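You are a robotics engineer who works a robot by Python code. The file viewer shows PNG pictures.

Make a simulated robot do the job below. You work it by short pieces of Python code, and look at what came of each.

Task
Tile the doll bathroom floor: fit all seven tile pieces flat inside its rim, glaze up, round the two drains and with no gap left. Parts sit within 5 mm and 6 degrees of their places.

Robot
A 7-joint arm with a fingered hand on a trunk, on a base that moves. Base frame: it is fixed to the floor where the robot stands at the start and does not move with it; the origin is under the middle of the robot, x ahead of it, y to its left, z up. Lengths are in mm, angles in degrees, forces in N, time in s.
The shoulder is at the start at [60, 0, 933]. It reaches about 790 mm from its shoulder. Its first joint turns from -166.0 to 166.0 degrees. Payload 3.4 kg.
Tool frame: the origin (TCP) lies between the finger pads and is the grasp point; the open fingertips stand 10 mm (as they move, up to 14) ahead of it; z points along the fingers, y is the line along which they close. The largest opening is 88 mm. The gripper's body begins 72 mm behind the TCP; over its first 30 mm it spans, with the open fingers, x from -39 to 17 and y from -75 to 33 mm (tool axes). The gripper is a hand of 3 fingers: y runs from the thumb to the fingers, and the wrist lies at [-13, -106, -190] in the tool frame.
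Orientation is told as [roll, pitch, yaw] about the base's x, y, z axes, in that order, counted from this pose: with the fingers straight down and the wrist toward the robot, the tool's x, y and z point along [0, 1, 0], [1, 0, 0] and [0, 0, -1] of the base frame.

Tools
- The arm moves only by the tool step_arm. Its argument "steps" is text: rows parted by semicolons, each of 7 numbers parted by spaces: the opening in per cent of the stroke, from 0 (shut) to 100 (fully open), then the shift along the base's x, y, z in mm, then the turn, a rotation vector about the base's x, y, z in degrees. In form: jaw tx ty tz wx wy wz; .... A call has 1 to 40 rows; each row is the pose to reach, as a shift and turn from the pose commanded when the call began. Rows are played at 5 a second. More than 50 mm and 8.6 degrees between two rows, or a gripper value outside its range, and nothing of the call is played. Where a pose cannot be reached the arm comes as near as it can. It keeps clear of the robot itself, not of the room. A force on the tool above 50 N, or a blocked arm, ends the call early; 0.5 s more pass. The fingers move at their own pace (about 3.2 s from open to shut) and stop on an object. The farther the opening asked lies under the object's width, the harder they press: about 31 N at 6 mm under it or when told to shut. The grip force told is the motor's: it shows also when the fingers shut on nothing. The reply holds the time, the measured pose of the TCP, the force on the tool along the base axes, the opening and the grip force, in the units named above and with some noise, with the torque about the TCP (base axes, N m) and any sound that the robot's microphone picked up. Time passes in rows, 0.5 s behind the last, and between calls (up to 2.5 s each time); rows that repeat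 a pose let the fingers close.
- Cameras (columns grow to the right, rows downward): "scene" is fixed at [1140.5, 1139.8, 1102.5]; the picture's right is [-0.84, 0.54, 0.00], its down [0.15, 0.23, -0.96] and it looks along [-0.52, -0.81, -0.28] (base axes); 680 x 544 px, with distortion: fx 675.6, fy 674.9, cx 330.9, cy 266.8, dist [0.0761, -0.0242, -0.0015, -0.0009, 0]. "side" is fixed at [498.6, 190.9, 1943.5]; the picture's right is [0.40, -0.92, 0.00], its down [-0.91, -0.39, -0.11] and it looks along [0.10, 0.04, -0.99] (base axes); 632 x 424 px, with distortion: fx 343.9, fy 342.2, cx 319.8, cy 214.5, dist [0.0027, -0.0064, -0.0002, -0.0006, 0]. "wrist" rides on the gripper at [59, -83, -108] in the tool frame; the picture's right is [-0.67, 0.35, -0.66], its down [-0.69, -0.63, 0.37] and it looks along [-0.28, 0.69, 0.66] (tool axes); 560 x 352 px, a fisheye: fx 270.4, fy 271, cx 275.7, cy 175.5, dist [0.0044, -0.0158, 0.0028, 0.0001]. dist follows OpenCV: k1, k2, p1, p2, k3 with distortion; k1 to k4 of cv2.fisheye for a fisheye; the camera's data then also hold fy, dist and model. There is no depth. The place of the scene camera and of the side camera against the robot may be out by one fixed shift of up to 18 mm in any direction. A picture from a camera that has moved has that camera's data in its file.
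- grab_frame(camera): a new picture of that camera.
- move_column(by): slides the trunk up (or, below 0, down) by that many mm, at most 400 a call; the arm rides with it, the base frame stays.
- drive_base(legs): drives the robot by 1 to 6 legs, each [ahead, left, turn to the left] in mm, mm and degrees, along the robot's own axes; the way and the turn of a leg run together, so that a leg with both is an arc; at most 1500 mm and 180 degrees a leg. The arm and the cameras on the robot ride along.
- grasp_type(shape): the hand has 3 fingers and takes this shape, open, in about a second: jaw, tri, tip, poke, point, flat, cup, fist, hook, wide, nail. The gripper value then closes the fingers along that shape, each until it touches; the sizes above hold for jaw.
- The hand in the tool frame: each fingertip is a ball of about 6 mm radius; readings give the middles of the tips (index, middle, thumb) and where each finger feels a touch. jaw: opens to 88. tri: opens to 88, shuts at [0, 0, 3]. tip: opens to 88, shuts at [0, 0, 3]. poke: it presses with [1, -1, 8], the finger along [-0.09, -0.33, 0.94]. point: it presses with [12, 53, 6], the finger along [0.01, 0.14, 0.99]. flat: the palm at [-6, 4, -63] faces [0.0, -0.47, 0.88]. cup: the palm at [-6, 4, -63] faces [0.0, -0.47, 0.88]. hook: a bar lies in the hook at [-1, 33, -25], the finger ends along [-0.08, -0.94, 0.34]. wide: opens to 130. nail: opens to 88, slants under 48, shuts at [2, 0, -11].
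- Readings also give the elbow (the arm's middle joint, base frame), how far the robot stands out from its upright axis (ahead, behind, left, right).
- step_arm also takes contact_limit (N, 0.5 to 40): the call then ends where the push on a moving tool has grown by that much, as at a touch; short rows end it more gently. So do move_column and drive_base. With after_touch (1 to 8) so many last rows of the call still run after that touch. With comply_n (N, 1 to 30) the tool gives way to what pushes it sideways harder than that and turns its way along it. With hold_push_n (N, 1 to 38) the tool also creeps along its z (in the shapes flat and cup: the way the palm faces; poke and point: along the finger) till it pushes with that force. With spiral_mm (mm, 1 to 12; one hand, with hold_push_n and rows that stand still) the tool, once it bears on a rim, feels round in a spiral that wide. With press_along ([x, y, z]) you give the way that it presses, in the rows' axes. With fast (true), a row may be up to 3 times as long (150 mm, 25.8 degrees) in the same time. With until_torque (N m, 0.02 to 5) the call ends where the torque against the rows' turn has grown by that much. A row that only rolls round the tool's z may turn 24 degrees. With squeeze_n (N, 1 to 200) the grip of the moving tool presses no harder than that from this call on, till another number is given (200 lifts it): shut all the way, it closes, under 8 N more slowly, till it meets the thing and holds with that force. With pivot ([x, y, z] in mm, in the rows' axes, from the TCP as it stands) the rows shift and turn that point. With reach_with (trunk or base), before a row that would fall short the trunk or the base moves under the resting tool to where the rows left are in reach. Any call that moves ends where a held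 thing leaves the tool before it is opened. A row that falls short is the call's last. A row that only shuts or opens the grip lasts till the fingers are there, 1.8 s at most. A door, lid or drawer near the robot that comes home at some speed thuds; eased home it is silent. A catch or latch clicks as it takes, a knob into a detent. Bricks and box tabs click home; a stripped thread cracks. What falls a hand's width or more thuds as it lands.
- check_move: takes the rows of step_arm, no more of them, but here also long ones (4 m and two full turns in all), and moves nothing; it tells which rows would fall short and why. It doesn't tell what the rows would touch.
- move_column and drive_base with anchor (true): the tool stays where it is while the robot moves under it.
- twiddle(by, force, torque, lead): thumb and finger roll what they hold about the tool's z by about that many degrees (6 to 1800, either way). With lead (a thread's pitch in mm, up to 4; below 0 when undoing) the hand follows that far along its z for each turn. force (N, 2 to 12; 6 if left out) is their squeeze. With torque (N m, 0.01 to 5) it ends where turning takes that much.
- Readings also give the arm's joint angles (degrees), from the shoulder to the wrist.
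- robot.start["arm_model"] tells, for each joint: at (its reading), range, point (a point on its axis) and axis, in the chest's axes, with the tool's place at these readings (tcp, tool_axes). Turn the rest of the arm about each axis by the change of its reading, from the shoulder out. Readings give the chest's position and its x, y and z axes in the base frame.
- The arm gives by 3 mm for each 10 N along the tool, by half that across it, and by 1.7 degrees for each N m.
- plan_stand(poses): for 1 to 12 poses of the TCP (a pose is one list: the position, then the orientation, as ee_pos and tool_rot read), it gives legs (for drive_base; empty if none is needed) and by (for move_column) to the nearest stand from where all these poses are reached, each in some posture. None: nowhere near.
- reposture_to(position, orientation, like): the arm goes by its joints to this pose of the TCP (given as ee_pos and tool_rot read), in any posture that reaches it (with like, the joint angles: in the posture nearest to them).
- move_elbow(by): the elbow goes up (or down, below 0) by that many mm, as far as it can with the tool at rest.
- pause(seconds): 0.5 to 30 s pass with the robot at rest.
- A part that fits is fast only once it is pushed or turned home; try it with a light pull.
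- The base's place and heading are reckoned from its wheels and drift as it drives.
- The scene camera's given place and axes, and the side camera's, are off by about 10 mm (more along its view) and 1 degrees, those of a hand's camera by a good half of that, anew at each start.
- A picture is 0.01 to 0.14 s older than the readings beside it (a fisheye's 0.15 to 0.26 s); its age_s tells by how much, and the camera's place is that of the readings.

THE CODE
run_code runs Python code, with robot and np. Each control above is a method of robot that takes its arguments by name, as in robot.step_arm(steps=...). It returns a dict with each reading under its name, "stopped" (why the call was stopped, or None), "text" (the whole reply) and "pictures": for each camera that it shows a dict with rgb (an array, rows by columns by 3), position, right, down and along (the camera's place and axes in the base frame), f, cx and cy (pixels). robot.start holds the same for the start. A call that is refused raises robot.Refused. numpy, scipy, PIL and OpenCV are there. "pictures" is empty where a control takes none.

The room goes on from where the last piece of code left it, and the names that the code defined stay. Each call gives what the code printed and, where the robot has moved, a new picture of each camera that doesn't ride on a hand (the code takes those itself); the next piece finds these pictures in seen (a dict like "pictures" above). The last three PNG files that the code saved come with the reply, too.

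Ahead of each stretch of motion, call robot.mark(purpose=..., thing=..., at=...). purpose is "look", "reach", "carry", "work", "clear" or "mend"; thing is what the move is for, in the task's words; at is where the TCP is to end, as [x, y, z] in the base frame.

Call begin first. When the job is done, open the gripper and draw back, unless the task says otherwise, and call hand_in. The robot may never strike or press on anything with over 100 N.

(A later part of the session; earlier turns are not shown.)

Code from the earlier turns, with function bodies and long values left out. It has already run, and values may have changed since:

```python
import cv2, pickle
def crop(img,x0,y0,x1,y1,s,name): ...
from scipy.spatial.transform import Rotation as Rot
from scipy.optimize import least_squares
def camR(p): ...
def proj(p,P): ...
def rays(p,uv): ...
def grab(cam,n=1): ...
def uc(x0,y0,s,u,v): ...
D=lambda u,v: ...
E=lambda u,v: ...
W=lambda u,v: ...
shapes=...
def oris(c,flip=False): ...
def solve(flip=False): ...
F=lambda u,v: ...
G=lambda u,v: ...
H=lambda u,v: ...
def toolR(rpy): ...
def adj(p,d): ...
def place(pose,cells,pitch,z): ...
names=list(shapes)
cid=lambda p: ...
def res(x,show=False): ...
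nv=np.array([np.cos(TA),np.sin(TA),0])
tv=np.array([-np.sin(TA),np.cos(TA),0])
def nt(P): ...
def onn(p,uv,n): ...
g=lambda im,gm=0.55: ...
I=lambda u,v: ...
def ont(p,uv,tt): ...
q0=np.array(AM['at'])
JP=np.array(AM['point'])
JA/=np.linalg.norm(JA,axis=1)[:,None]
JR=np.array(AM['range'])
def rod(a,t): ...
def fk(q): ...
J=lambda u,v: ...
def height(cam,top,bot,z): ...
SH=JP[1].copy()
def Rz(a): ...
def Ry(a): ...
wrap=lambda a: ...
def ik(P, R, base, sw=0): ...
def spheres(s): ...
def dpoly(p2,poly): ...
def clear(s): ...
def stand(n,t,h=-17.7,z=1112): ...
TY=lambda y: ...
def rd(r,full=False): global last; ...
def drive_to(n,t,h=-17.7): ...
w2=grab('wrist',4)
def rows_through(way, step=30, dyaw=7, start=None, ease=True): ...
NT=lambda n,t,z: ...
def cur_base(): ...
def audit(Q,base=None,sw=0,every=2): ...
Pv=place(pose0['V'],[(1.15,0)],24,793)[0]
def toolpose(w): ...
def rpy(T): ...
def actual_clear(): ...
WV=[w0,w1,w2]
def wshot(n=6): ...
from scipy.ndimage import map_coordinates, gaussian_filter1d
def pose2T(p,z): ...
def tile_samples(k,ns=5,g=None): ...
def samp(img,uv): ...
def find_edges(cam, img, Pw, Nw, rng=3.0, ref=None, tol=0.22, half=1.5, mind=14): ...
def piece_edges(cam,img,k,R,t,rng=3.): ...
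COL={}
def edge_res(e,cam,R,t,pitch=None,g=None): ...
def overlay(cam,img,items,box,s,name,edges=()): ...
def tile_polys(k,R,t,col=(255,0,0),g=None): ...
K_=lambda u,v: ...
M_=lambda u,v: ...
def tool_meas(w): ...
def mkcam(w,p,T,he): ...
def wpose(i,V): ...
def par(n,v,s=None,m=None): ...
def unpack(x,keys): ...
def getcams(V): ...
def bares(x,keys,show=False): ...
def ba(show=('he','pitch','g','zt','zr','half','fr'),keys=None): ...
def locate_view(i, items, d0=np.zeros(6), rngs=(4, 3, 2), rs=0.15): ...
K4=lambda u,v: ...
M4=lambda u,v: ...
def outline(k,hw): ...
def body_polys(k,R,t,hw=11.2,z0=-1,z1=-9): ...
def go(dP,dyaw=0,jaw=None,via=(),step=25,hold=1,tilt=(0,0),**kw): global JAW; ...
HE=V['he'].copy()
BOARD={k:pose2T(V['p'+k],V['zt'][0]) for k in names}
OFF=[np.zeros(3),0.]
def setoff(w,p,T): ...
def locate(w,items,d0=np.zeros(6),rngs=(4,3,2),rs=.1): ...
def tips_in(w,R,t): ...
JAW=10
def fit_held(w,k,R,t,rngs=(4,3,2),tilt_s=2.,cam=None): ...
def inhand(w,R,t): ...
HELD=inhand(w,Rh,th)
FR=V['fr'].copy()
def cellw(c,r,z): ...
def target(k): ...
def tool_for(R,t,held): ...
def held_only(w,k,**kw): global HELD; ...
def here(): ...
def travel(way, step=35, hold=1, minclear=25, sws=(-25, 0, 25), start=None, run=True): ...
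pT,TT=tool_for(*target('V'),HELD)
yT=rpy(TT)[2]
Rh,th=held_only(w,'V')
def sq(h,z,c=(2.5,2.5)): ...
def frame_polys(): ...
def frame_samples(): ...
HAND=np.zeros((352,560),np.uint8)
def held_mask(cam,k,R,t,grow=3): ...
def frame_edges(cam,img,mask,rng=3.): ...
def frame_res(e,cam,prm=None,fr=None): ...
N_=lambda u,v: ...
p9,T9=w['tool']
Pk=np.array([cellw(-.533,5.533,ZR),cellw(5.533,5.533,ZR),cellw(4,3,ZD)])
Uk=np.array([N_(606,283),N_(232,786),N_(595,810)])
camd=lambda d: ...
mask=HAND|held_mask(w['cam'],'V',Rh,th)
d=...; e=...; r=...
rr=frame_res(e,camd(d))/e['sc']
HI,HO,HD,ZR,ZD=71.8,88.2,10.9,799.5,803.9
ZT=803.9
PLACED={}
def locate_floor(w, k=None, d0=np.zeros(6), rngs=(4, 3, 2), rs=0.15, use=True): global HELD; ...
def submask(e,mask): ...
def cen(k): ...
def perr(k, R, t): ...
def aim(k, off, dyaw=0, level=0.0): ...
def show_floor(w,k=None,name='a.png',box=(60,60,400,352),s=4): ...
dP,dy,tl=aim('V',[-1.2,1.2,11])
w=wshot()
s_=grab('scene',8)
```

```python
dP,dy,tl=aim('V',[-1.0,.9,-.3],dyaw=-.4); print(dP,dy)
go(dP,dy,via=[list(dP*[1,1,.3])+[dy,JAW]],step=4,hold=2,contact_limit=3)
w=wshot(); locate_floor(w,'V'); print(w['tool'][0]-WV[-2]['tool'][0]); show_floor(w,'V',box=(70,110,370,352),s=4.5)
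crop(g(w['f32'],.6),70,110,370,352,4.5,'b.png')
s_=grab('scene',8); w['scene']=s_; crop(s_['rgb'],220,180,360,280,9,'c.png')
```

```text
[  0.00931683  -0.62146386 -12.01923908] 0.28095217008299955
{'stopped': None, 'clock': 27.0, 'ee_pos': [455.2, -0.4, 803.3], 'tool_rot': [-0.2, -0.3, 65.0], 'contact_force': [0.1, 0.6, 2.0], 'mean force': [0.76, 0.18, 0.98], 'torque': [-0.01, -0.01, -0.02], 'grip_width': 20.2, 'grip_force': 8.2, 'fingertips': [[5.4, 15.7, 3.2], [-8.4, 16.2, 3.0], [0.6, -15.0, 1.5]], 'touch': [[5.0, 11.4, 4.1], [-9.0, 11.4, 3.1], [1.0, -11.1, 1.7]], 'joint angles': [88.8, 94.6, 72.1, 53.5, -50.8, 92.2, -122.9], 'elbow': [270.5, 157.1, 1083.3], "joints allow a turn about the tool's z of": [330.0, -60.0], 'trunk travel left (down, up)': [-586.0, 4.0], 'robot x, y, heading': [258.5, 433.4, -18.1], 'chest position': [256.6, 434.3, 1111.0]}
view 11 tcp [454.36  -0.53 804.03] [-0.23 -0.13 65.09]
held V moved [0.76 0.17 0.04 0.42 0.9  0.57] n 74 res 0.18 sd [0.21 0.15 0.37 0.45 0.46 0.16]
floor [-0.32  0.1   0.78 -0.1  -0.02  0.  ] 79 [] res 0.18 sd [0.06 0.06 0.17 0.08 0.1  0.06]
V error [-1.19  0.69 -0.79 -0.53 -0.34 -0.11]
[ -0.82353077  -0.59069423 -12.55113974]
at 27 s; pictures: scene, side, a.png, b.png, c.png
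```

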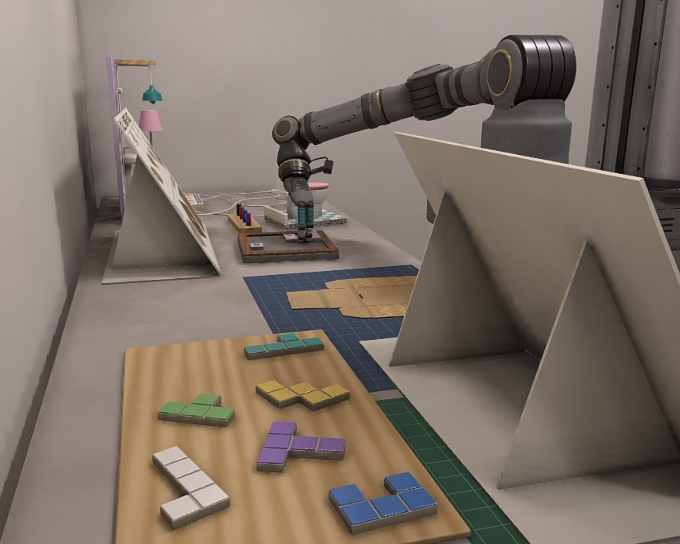

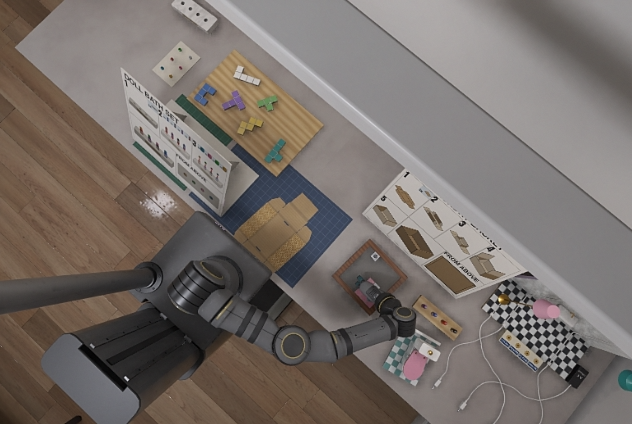

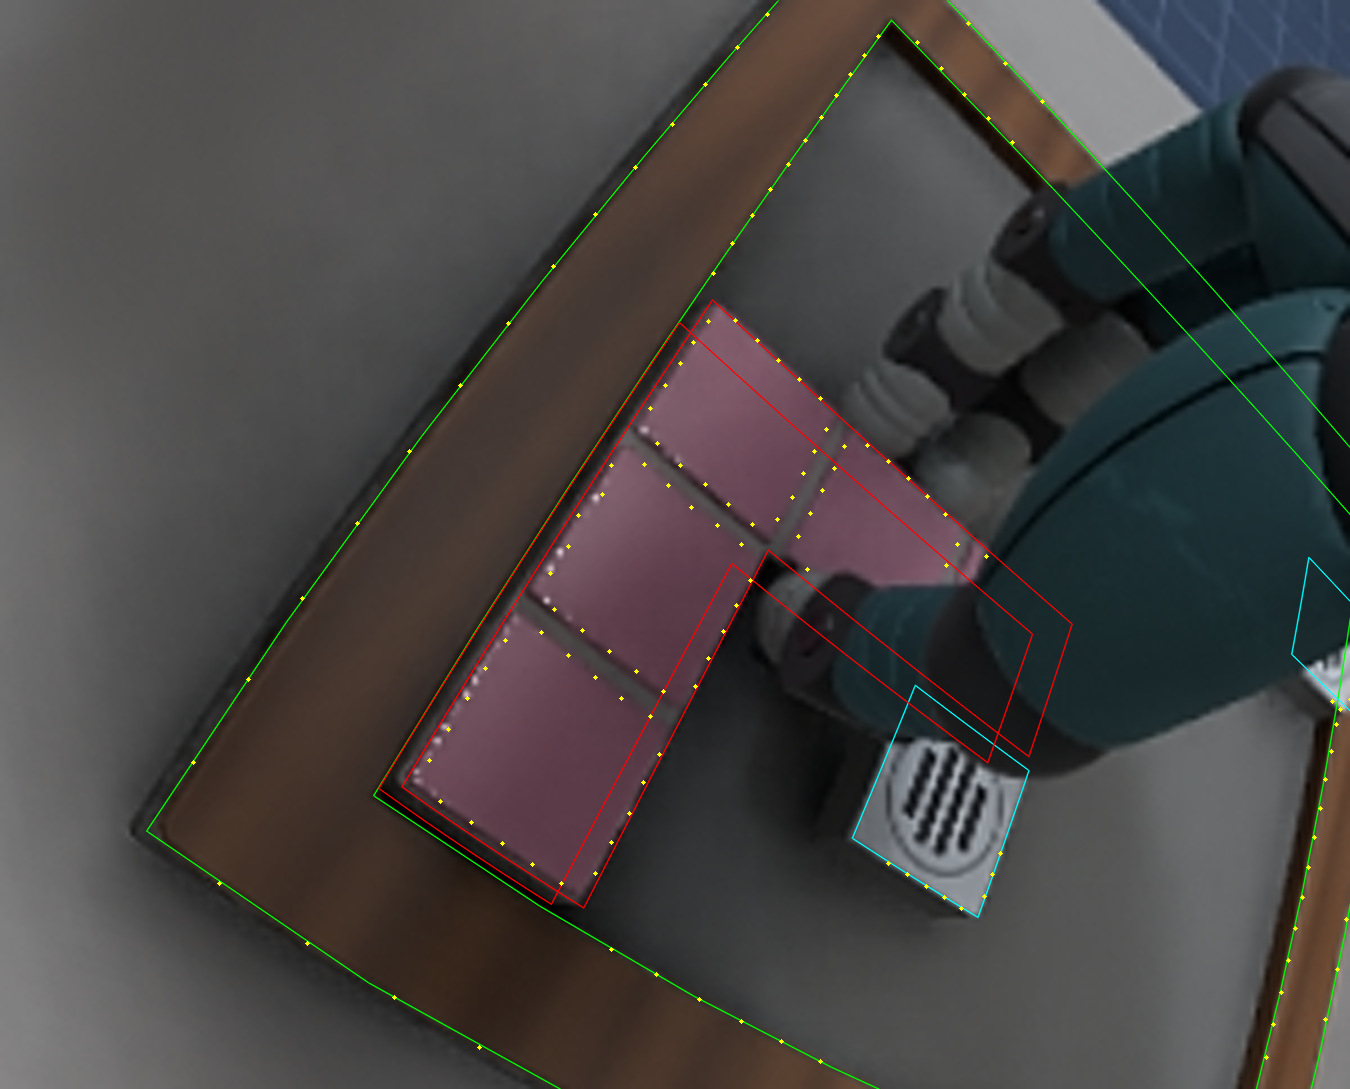

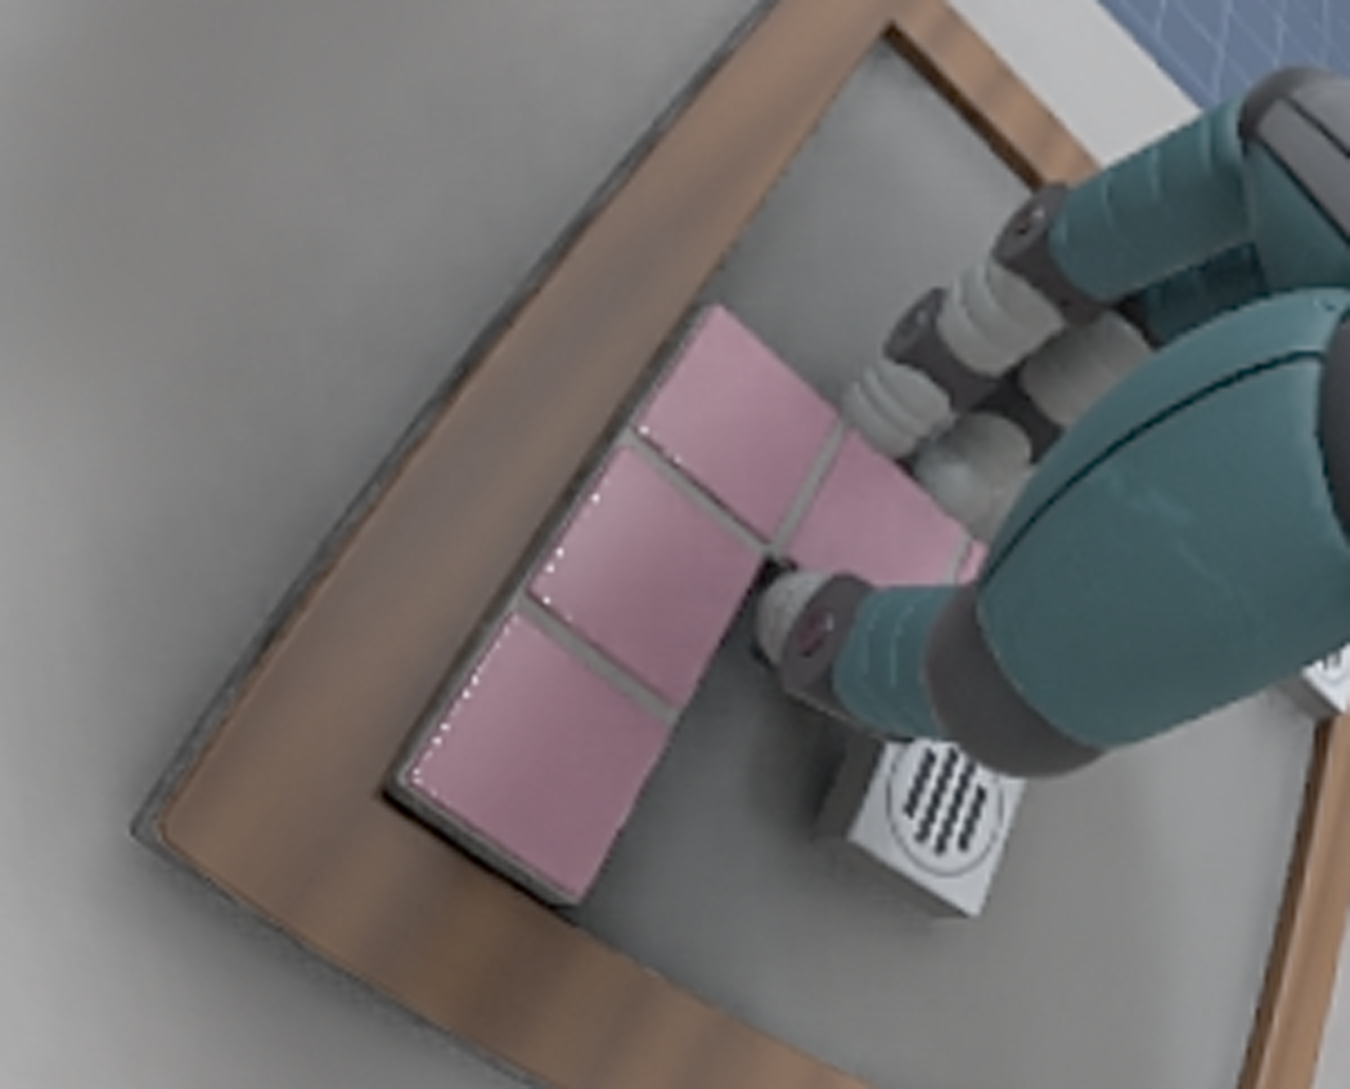

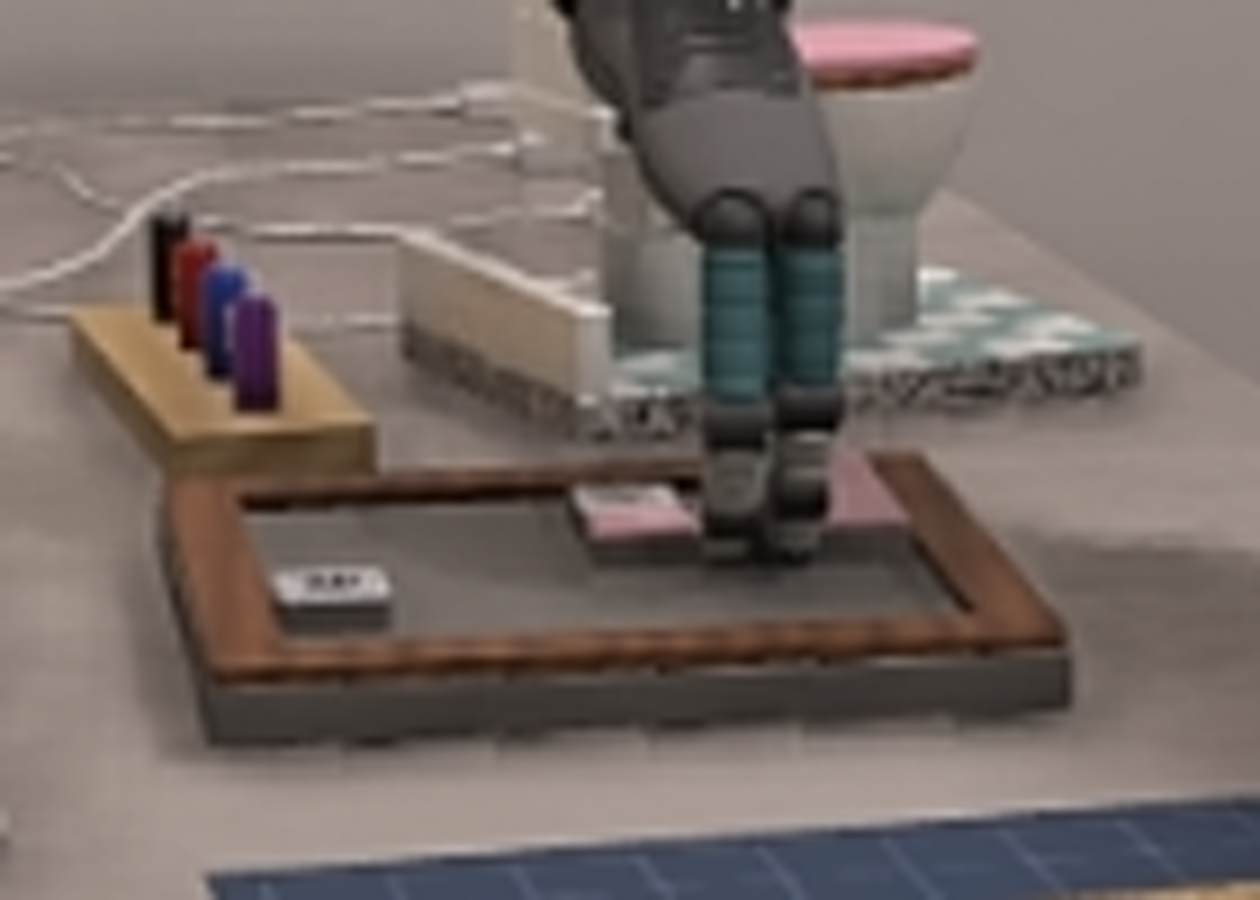

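```python
Rf=Rz(FR[2])
go(Rf@[2.7,-2.1,0.1],0,step=4,hold=2,contact_limit=4)
w=wshot(); locate_floor(w,'V'); print(Rf.T@(w['tool'][0]-WV[-2]['tool'][0]),Rf.T@last.get('mean force',last['contact_force']))
crop(g(w['f32'],.6),70,110,370,352,4.5,'b.png')
```

```text
{'stopped': None, 'clock': 28.2, 'ee_pos': [451.8, -1.3, 803.9], 'tool_rot': [-0.2, -0.3, 65.0], 'contact_force': [2.5, 1.9, 0.5], 'mean force': [2.27, 1.01, 1.29], 'torque': [-0.01, -0.01, 0.04], 'grip_width': 20.2, 'grip_force': 7.7, 'fingertips': [[5.4, 15.7, 3.2], [-8.7, 17.0, 3.5], [0.6, -15.0, 1.5]], 'touch': [[5.1, 12.1, 2.6], [-10.1, 13.0, 2.8], [-0.3, -11.6, 1.8]], 'joint angles': [88.9, 94.6, 72.1, 53.2, -50.7, 92.5, -123.2], 'elbow': [270.5, 157.1, 1083.3], "joints allow a turn about the tool's z of": [330.0, -60.0], 'trunk travel left (down, up)': [-586.0, 4.0], 'robot x, y, heading': [258.5, 433.4, -18.1], 'chest position': [256.9, 434.4, 1111.0]}
view 12 tcp [452.    -2.37 805.86] [-0.11 -0.24 65.14]
held V moved [ 0.23 -0.35  0.64 -0.85 -0.29  0.45] n 74 res 0.24 sd [0.23 0.16 0.39 0.47 0.47 0.2 ]
floor [ 1.04  0.45 -0.36 -0.18 -0.03 -0.05] 77 [] res 0.16 sd [0.07 0.06 0.19 0.09 0.11 0.06]
V error [ 0.6  -0.31 -0.06  0.04 -1.02  0.32]
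[ 1.56080567 -1.34030915  0.08009997] [-1.81402298  1.69773986  1.29      ]
at 28 s; pictures: scene, side, b.png
```

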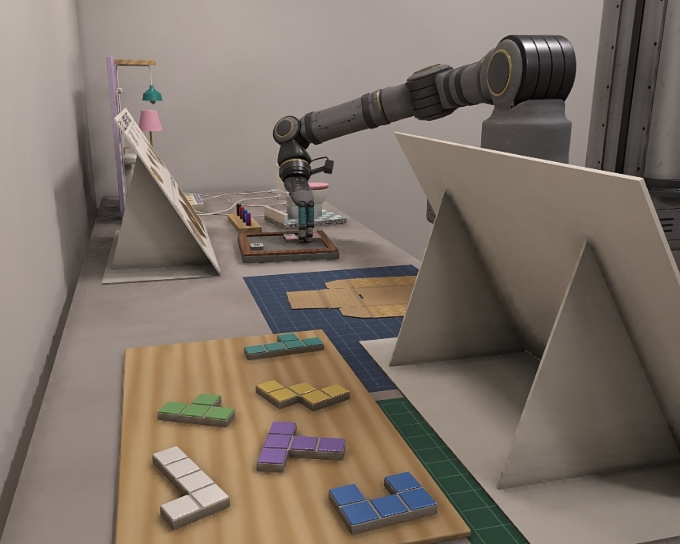

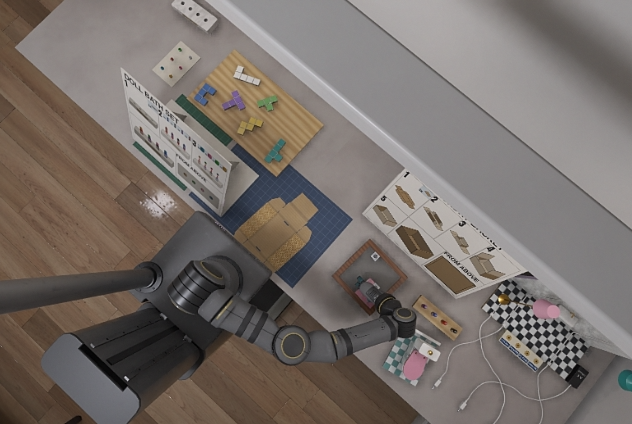

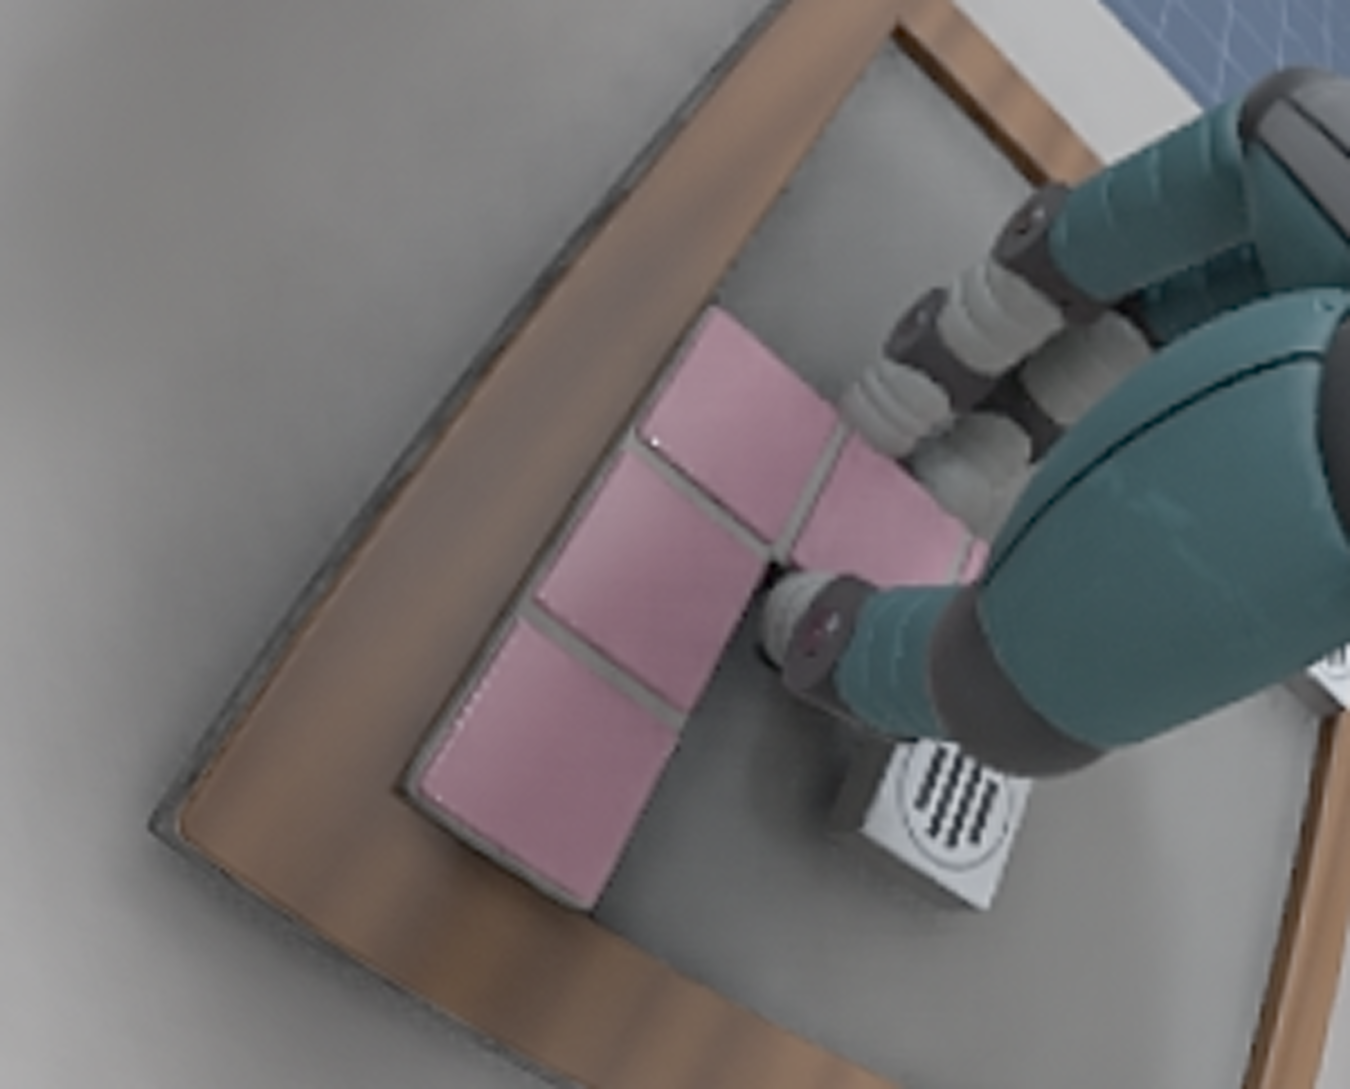

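```python
robot.mark(purpose='clear',thing='pink tile piece',at=[452,0,860])
b=Rf@[-.4,.4,0]
rows=[f"34 {b[0]:.2f} {b[1]:.2f} 0 0 0 0"]*2+[f"34 {b[0]:.2f} {b[1]:.2f} {z} 0 0 0" for z in (3,10,22,38,52,60,63)]
r=rd(robot.step_arm(steps='; '.join(rows))); JAW=34
def fit_flat(w,k,R,t,z=None,rngs=(3,2)):
    cam=w['cam']; c=cen(k); d=np.zeros(3); R=Rz(Rot.from_matrix(R).as_euler('xyz',degrees=True)[2]); t=np.r_[t[:2],ZT if z is None else z]
    def pose(d): Rn=Rz(d[2])@R; return Rn,t+R@c+[d[0],d[1],0]-Rn@c
    for rng in rngs:
        e=submask(piece_edges(cam,w['f32'],k,*pose(d),rng),w.get('mask',HAND)); r=least_squares(lambda d:edge_res(e,cam,*pose(d))/.5,d,loss='soft_l1'); d=r.x
    print(k,'flat: moved',d.round(2),'n',len(e['uv']),'res',np.median(np.abs(r.fun)*.5).round(2),'error',perr(k,*pose(d)) if z is None else ''); return pose(d)
w=wshot(); locate_floor(w); 
Rh,th=fit_held(w,'V',*target('V'),tilt_s=.01); print(perr('V',Rh,th))
ZT=803.4; PLACED['V']=fit_flat(w,'V',*target('V')); show_floor(w,box=(70,110,370,352),s=4.5)
# how does the arm choose its elbow? try a least-norm model against the log
def jac(q):
    p,R,Ts=fk(q); Jm=np.zeros((6,7))
    for i in range(7):
        a=Ts[i][0]@JA[i]; o=Ts[i][0]@JP[i]+Ts[i][1]; Jm[:3,i]=np.cross(a,p-o)/1000; Jm[3:,i]=a
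    return p,R,Jm
def simulate(q,Q,base,Wt=np.ones(7),kc=0.,qc=None,sub=3):
    q=np.array(q,float); Rb=Rz(base[2]); c=np.array([base[0],base[1],base[3]]); out=[]; qc=JR.mean(1) if qc is None else qc
    for row in Q:
        pt=Rb.T@(row[:3]-c); Rt=Rb.T@TY(row[3])
        for it in range(sub+1):
            p,R,Jm=jac(q); e=np.r_[(pt-p)/1000,Rot.from_matrix(Rt@R.T).as_rotvec()]/max(1,sub-it); Jp=Wt[:,None]*np.linalg.pinv(Jm*Wt)
            q=q+np.degrees(Jp@e)+(np.eye(7)-Jp@Jm)@(qc-q)*kc*(it<sub)
        out.append(q.copy())
    return np.array(out)
b1=(257.4,436.3,-17.9,1111.4)
_,Qa=rows_through([NT(520,760,1130)+[-5,75],list(Pv+[-25,0,160])+[6,55],list(Pv+[0,0,85])+[8.1,50]],step=35,start=[574.8,684.8,1220.8,-17.8,100])
_,Qb=rows_through([NT(590,450,880)+[25,10],list(pT+NT(8,20,60))+[yT-2,10],[457.4,0.7,850.3,66,10]],step=35,start=[876,445,866.5,7.5,10])
for kc in (0,.005,.02):
    print(kc,simulate(w2['reading']['joint angles'],Qa,b1,kc=kc)[-1].round(),simulate(WV[8]['reading']['joint angles'],Qb,b1,kc=kc)[-1].round())
    print(' home',simulate(w2['reading']['joint angles'],Qa,b1,kc=kc,qc=q0)[-1].round(),simulate(WV[8]['reading']['joint angles'],Qb,b1,kc=kc,qc=q0)[-1].round())
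print(WV[3]['reading']['joint angles'],WV[9]['reading']['joint angles'])
```

```text
{'stopped': None, 'clock': 31.3, 'ee_pos': [452.7, -1.3, 867.6], 'tool_rot': [-0.2, -0.2, 65.0], 'contact_force': [-0.5, -0.7, 0.3], 'torque': [-0.04, 0.0, 0.0], 'grip_width': 30.5, 'grip_force': 0.0, 'fingertips': [[5.5, 20.6, 2.9], [-8.8, 20.6, 2.8], [-0.1, -21.6, 2.2]], 'joint angles': [91.9, 88.8, 76.3, 58.8, -48.9, 96.5, -118.3], 'elbow': [258.6, 158.5, 1109.4], "joints allow a turn about the tool's z of": [330.0, -60.0], 'trunk travel left (down, up)': [-586.0, 4.0], 'robot x, y, heading': [258.5, 433.4, -18.1], 'chest position': [256.6, 434.1, 1111.4]}
view 13 tcp [452.72  -2.09 865.77] [-0.18 -0.06 64.98]
floor [-0.96 -0.14 -1.54 -0.13  0.    0.07] 92 [] res 0.1 sd [0.12 0.14 0.21 0.1  0.12 0.07]
held V moved [-0.66 -0.44  0.29 -0.    0.    0.51] n 74 res 0.24 sd [0.19 0.12 0.46 0.01 0.01 0.19]
[ 0.66 -0.43  0.29 -0.   -0.    0.51]
V flat: moved [-0.36 -0.27  0.49] n 69 res 0.24 error [ 0.39 -0.22  0.    0.    0.    0.49]
0 [ -1.  58.  31.  76. -55.  20.  31.] [  90.   90.   75.   57.  -49.   96. -120.]
 home [ -1.  58.  31.  76. -55.  20.  31.] [  90.   90.   75.   57.  -49.   96. -120.]
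0.005 [ -3.  57.  27.  76. -48.  18.  27.] [  89.   85.   66.   57.  -41.   93. -123.]
 home [ -0.  59.  32.  76. -56.  20.  32.] [  90.   89.   73.   57.  -47.   95. -121.]
0.02 [ -8.  55.  18.  76. -32.  15.  16.] [  83.   77.   49.   57.  -23.   88. -130.]
 home [  1.  59.  33.  76. -59.  21.  33.] [  89.   86.   68.   57.  -42.   93. -122.]
[-0.6, 58.8, 31.0, 74.8, -54.7, 20.0, 30.5] [90.4, 90.3, 75.3, 57.7, -49.7, 95.5, -119.6]
at 31 s; pictures: scene, side, a.png
```

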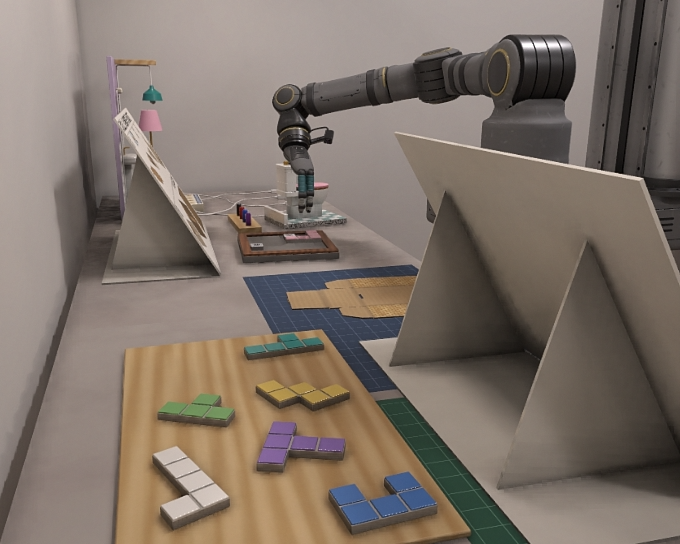

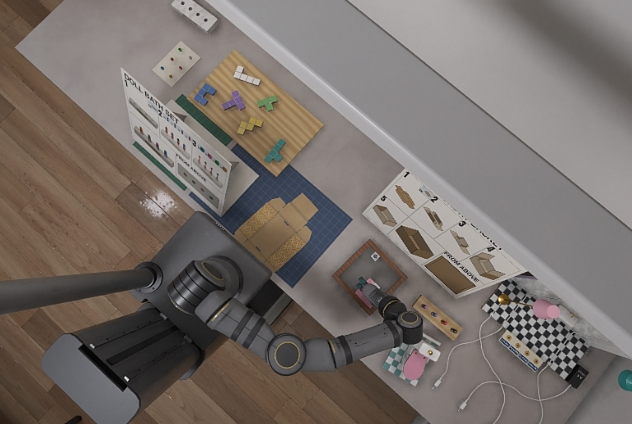

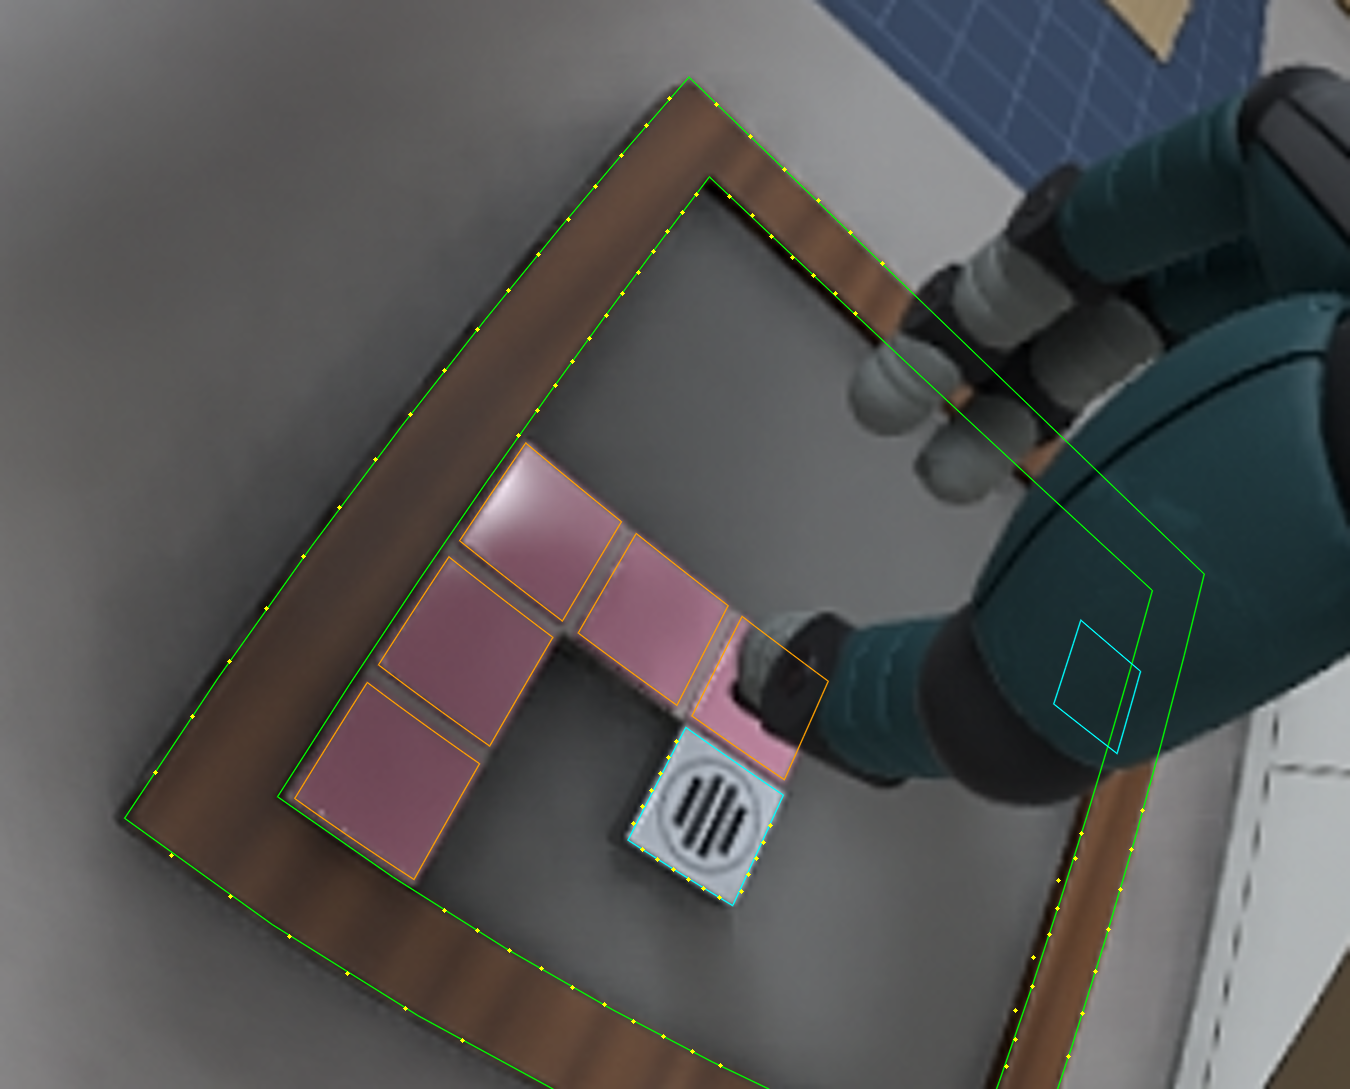

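```python
def state(q,base):
    p,R,Ts=fk(q); c=np.array([base[0],base[1],base[3]]); Rc=Rz(base[2]); Wd=lambda i,x:c+Rc@(Ts[i][0]@x+Ts[i][1]); w=Wd(4,JP[5])
    s=dict(sh=c+Rc@SH,el=Wd(2,JP[3]),w=w,fa=w-Rc@Ts[3][0]@JA[4]*260,P=c+Rc@p,R=Rc@R,q=np.array(q))
    u=(w-s['sh']); s['D']=np.linalg.norm(u); u=u/s['D']; up=np.array([0,0,1.])-u[2]*u; up/=np.linalg.norm(up); e=s['el']-s['sh']; s['sw']=np.degrees(np.arctan2(e@np.cross(u,up),e@up)); return s
def true_base():
    # chest in the measured world, from the last located tool pose
    b=cur_base(); e=np.array(last['ee_pos']); c=e+OFF[0]*[1,1,0]+Rz(OFF[1])@(np.array([b[0],b[1],b[3]])-e); return np.array([c[0],c[1],b[2]+OFF[1],b[3]])
def simplan(segs,q=None,base=None,verbose=True):
    q=np.array(last['joint angles'] if q is None else q,float); base=true_base() if base is None else np.array(base); res=[]
    for kind,a in segs:
        s=state(q,base)
        if kind=='arm':
            y0=rpy(s['R'])[2]; _,Q=rows_through([list(x[:4])+[0] for x in a],step=35,start=list(s['P'])+[y0,0]); qs=simulate(q,Q,base); ss=[state(x,base) for x in qs]; dq=np.abs(np.diff(np.vstack([q,qs]),axis=0)).max(); q=qs[-1]
        else:
            nb=np.array(stand(a[0],a[1],base[2],base[3])); ss=[state(q,base+(nb-base)*f) for f in np.linspace(0,1,12)]; base=nb; dq=0; qs=q[None]
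        m=min(clear(x) for x in ss); lim=np.minimum(qs-JR[:,0],JR[:,1]-qs).min(); res.append((m[0],lim))
        if verbose: print(f"  {kind} clear {m} sw {ss[-1]['sw']:.0f} D {ss[-1]['D']:.0f} maxD {max(x['D'] for x in ss):.0f} lim {lim:.0f} dq {dq:.0f} q {q.round().tolist()}")
    return q,base,res
GRIP={'L':((48.5,0),90),'U':((24,0),90),'W':((0,-12),-90),'Y':((26,0),90),'T':((24,-2),180),'t':((24,2),0)}
def grasp(k,R,t,dz=0): c,a=GRIP[k]; return list(t+R@[c[0],c[1],dz])+[wrap(Rot.from_matrix(R).as_euler('xyz',degrees=True)[2]+a)]
def shifted(g_,dn,dt): return list(np.array(g_[:3])+dn*nv+dt*tv)+list(g_[3:])
for k in GRIP: print(k,nt(grasp(k,*BOARD[k])[:3]),round(grasp(k,*BOARD[k])[3]),nt(grasp(k,*target(k))[:3]),round(grasp(k,*target(k))[3]))
b=true_base(); n0,t0=b[:2]@nv[:2],b[:2]@tv[:2]; print(n0,t0,b)
for tb in (700,760,820):
    print(tb); k='L'; nb=122; tf=400
    simplan([('arm',[NT(560,400,885)+[35],shifted(grasp(k,*BOARD[k],70),n0-nb,t0-tb)]),('drive',(nb,tb)),('arm',[grasp(k,*BOARD[k],1)]),('arm',[grasp(k,*BOARD[k],30),shifted(grasp(k,*BOARD[k],80),-50,-30)]),('drive',(nb,tf)),('arm',[NT(560,330,875)+[35],grasp(k,*target(k),40)]),('arm',[grasp(k,*target(k),3)])])
```

```text
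L [[726.2 914.  794.9]] 3 [[481.5  95.1 803.4]] 67
U [[ 581.4 1009.1  794.9]] 78 [[418.  197.3 803.4]] 157
W [[623.6 794.6 794.9]] 93 [[486.5 154.9 803.4]] 67
Y [[580.  675.5 794.9]] 77 [[493.9 214.5 803.4]] 67
T [[641.1 895.7 794.9]] 50 [[529.  114.9 803.4]] 67
t [[707.3 817.5 794.9]] -47 [[509.5 164.8 803.4]] 67
111.8609764155136 499.169908918602 [ 258.32979882  441.53050977  -17.38863252 1111.4       ]
700
  arm clear (79, 'wall', 27) sw 22 D 482 maxD 524 lim 21 dq 12 q [-2.0, 56.0, 26.0, 80.0, -63.0, 17.0, 45.0]
  drive clear (69, 'wall', 27) sw 22 D 482 maxD 482 lim 62 dq 0 q [-2.0, 56.0, 26.0, 80.0, -63.0, 17.0, 45.0]
  arm clear (63, 'easel', 14) sw 14 D 495 maxD 495 lim 53 dq 4 q [-9.0, 65.0, 15.0, 75.0, -68.0, 9.0, 56.0]
  arm clear (67, 'easel', 14) sw 9 D 424 maxD 492 lim 48 dq 8 q [-7.0, 42.0, 13.0, 99.0, -68.0, 5.0, 60.0]
  drive clear (74, 'easel', 19) sw 9 D 424 maxD 424 lim 48 dq 0 q [-7.0, 42.0, 13.0, 99.0, -68.0, 5.0, 60.0]
  arm clear (58, 'bottles', 28) sw -4 D 516 maxD 516 lim 12 dq 13 q [51.0, 62.0, -5.0, 67.0, -152.0, -82.0, 29.0]
  arm clear (36, 'bottles', 28) sw -4 D 523 maxD 523 lim 12 dq 2 q [51.0, 68.0, -5.0, 63.0, -152.0, -80.0, 28.0]
760
  arm clear (79, 'wall', 27) sw 24 D 465 maxD 524 lim 21 dq 12 q [9.0, 54.0, 29.0, 86.0, -64.0, 14.0, 40.0]
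  drive clear (69, 'wall', 27) sw 24 D 465 maxD 465 lim 61 dq 0 q [9.0, 54.0, 29.0, 86.0, -64.0, 14.0, 40.0]
  arm clear (67, 'easel', 14) sw 13 D 478 maxD 478 lim 56 dq 5 q [-3.0, 62.0, 14.0, 82.0, -68.0, 3.0, 51.0]
  arm clear (69, 'wall', 27) sw 11 D 409 maxD 476 lim 43 dq 7 q [5.0, 41.0, 18.0, 104.0, -67.0, 2.0, 51.0]
  drive clear (74, 'easel', 19) sw 11 D 409 maxD 409 lim 43 dq 0 q [5.0, 41.0, 18.0, 104.0, -67.0, 2.0, 51.0]
  arm clear (58, 'bottles', 28) sw 80 D 516 maxD 516 lim 24 dq 21 q [90.0, 91.0, 77.0, 67.0, -51.0, 91.0, -112.0]
  arm clear (36, 'bottles', 28) sw 80 D 523 maxD 523 lim 23 dq 1 q [88.0, 95.0, 75.0, 63.0, -53.0, 88.0, -114.0]
820
  arm clear (79, 'wall', 27) sw 29 D 455 maxD 523 lim 21 dq 12 q [21.0, 55.0, 36.0, 90.0, -64.0, 13.0, 31.0]
  drive clear (69, 'wall', 27) sw 29 D 455 maxD 455 lim 57 dq 0 q [21.0, 55.0, 36.0, 90.0, -64.0, 13.0, 31.0]
  arm clear (67, 'easel', 14) sw 18 D 469 maxD 469 lim 57 dq 6 q [10.0, 61.0, 20.0, 85.0, -68.0, 2.0, 41.0]
  arm clear (69, 'wall', 27) sw 20 D 402 maxD 466 lim 42 dq 7 q [24.0, 43.0, 30.0, 105.0, -66.0, 4.0, 37.0]
  drive clear (73, 'easel', 19) sw 20 D 402 maxD 402 lim 42 dq 0 q [24.0, 43.0, 30.0, 105.0, -66.0, 4.0, 37.0]
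  arm clear (58, 'bottles', 28) sw 80 D 516 maxD 516 lim 25 dq 17 q [90.0, 91.0, 77.0, 67.0, -51.0, 90.0, -112.0]
  arm clear (36, 'bottles', 28) sw 80 D 523 maxD 523 lim 23 dq 1 q [88.0, 95.0, 74.0, 63.0, -52.0, 88.0, -115.0]
at 31 s; pictures: none, as the robot has not moved
```

```python
def cur_tool():
    T=Rz(OFF[1])@toolR(last['tool_rot']); return np.array(last['ee_pos'])+OFF[0]*[1,1,0],rpy(T)[2]
def arm(way,jaw=None,step=35,hold=1,minclear=25,start=None):
    # way: absolute world (x,y,z,yaw); simulated first
    p,y=start or cur_tool(); jaw=JAW if jaw is None else jaw
    _,_,res=simplan([('arm',way)]); assert res[0][0]>=minclear and res[0][1]>3
    rel=[list(np.array(q[:3])-p)+[q[3]-y,q[4] if len(q)>4 else jaw] for q in way]
    st,Q=rows_through(rel,step=step,start=[0,0,0,0,JAW]); c=robot.check_move(steps=st); assert 'every row is in reach' in c,c['text']
    r=go(rel[-1][:3],rel[-1][3],rel[-1][4],via=rel[:-1],step=step,hold=hold); assert r['stopped'] is None,r['text']; return r
def roll_to(n,t,minclear=25):
    _,_,res=simplan([('drive',(n,t))]); assert res[0][0]>=minclear
    b=true_base(); d=Rz(b[2]).T@(n*nv+t*tv-[b[0],b[1],0]); leg=[round(float(d[0]),1),round(float(d[1]),1),0.]
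    if abs(b[2]+17.7)>1.5: leg[2]=round(float(-17.7-b[2]),1); leg[0]+=round(float(d[1]*np.radians(leg[2])/2),1)
    print('leg',leg); e0=np.array(last['ee_pos']); r=rd(robot.drive_base(legs=[leg])); assert r['stopped'] is None,r['text']
    OFF[0]=OFF[0]+(Rz(OFF[1])-np.eye(3))@(np.array(last['ee_pos'])-e0); return r
COL['Y']=np.array([70,128,128.]); COL['U']=np.array([70,105,160.])
def coarse(w,items,span=16):
    # grid search of a sideways shift that puts the tile colours under the model
    p,T=tool_meas(w); p=p+OFF[0]*[1,1,0]; T=Rz(OFF[1])@T; cam=mkcam(w,p,T,HE); P=[];Cc=[]
    for k,R,t in items:
        for x,y in shapes[k]:
            for a in (-9,0,9):
                for b in (-9,0,9): P.append(t+R@[x*24+a,-y*24+b,0]); Cc.append(COL[k]/COL[k].sum())
    return gridfit(w,cam,np.array(P),np.array(Cc),span,HAND)
def gridfit(w,cam,P,Cc,span,mask):
    u=proj(cam,P); ok=(u[:,0]>15)&(u[:,0]<545)&(u[:,1]>12)&(u[:,1]<340); ok[ok]=cv2.dilate(mask,np.ones((15,15),np.uint8))[u[ok,1].astype(int),u[ok,0].astype(int)]==0
    P=P[ok]; Cc=Cc[ok]; ch=w['f32']/(w['f32'].sum(2,keepdims=True)+1); best=[]
    for dx in np.arange(-span,span+.1,1):
        for dy in np.arange(-span,span+.1,1): best.append((np.minimum(np.linalg.norm(samp(ch,proj(cam,P-[dx,dy,0]))-Cc,axis=1),.1).mean(),dx,dy))
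    b=min(best); print('coarse',np.round(b,3),len(P)); return np.r_[b[1],b[2],0,0,0,0]
LEFT=[k for k in names if k!='V']
def see_board(excl='',name='a.png',cs=True):
    w=wshot(); items=[(k,*BOARD[k]) for k in LEFT if k not in excl]; locate(w,items,d0=coarse(w,items) if cs else np.zeros(6))
    overlay(w['cam'],w['rgb'],sum((tile_polys(*i) for i in items),[]),(0,0,420,352),3,name,w['E']); return w
NAME={'V':'pink','L':'white','U':'blue','W':'yellow','Y':'teal','T':'purple','t':'green'}
def mark(purpose,k,at): robot.mark(purpose=purpose,thing=NAME[k]+' tile piece',at=[round(float(v),1) for v in at[:3]])
k='L'; mark('reach',k,grasp(k,*BOARD[k],2))
arm([NT(560,400,885)+[35],shifted(grasp(k,*BOARD[k],65),n0-122,t0-700)],jaw=40,hold=0)
roll_to(122,700)
w=see_board(); print(tips_in(w,*BOARD[k]),nt(np.r_[true_base()[:2],0]),true_base())
```

```text
arm clear (79, 'wall', 27) sw 21 D 482 maxD 524 lim 21 dq 12 q [-3.0, 57.0, 25.0, 80.0, -62.0, 16.0, 46.0]
{'stopped': None, 'clock': 36.7, 'ee_pos': [895.4, 452.4, 860.9], 'tool_rot': [0.2, -0.1, 3.0], 'contact_force': [0.2, 0.2, -0.5], 'torque': [0.02, -0.01, 0.02], 'grip_width': 35.1, 'grip_force': 0.2, 'fingertips': [[4.6, 23.5, 3.1], [-10.3, 22.6, 2.6], [-0.7, -23.8, 1.8]], 'joint angles': [-4.0, 55.7, 23.0, 81.2, -60.8, 14.6, 45.9], 'elbow': [541.7, 375.0, 1234.5], "joints allow a turn about the tool's z of": [80.0, -70.0], 'trunk travel left (down, up)': [-586.0, 4.0], 'robot x, y, heading': [258.5, 433.4, -18.1], 'chest position': [257.9, 435.4, 1112.3]}
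  drive clear (73, 'wall', 27) sw 19 D 479 maxD 479 lim 62 dq 0 q [-4.0, 56.0, 23.0, 81.0, -61.0, 15.0, 46.0]
leg [5.7, 201.5, 0.0]
{'stopped': None, 'clock': 38.6, 'ee_pos': [961.6, 641.1, 860.2], 'tool_rot': [-0.1, 0.0, 3.1], 'contact_force': [0.4, -0.2, 0.4], 'torque': [0.02, -0.04, -0.01], 'grip_width': 35.1, 'grip_force': 0.0, 'fingertips': [[4.6, 23.5, 3.1], [-10.3, 22.6, 2.6], [-0.7, -23.8, 1.8]], 'joint angles': [-4.0, 55.7, 23.1, 81.1, -60.8, 14.9, 45.8], 'elbow': [610.5, 558.4, 1234.3], 'trunk travel left (down, up)': [-586.0, 4.0], 'robot x, y, heading': [322.4, 622.2, -17.8], 'chest position': [325.5, 622.2, 1112.0]}
view 14 tcp [960.57 641.16 859.79] [-0.06 -0.02  3.16]
coarse [ 0.017 -4.    -2.   ] 71
located [-3.5  -2.5  -0.26 -0.04  0.41 -0.23] [('L', 90), ('T', 82), ('t', 30)] res 0.26
[[ 45.09  15.04  61.55]
 [ 59.99  14.13  62.08]
 [ 50.37 -32.26  63.19]] [[119.9 696.    0. ]] [ 325.86722826  626.55369479  -17.53317399 1112.        ]
at 39 s; pictures: scene, side, a.png
```

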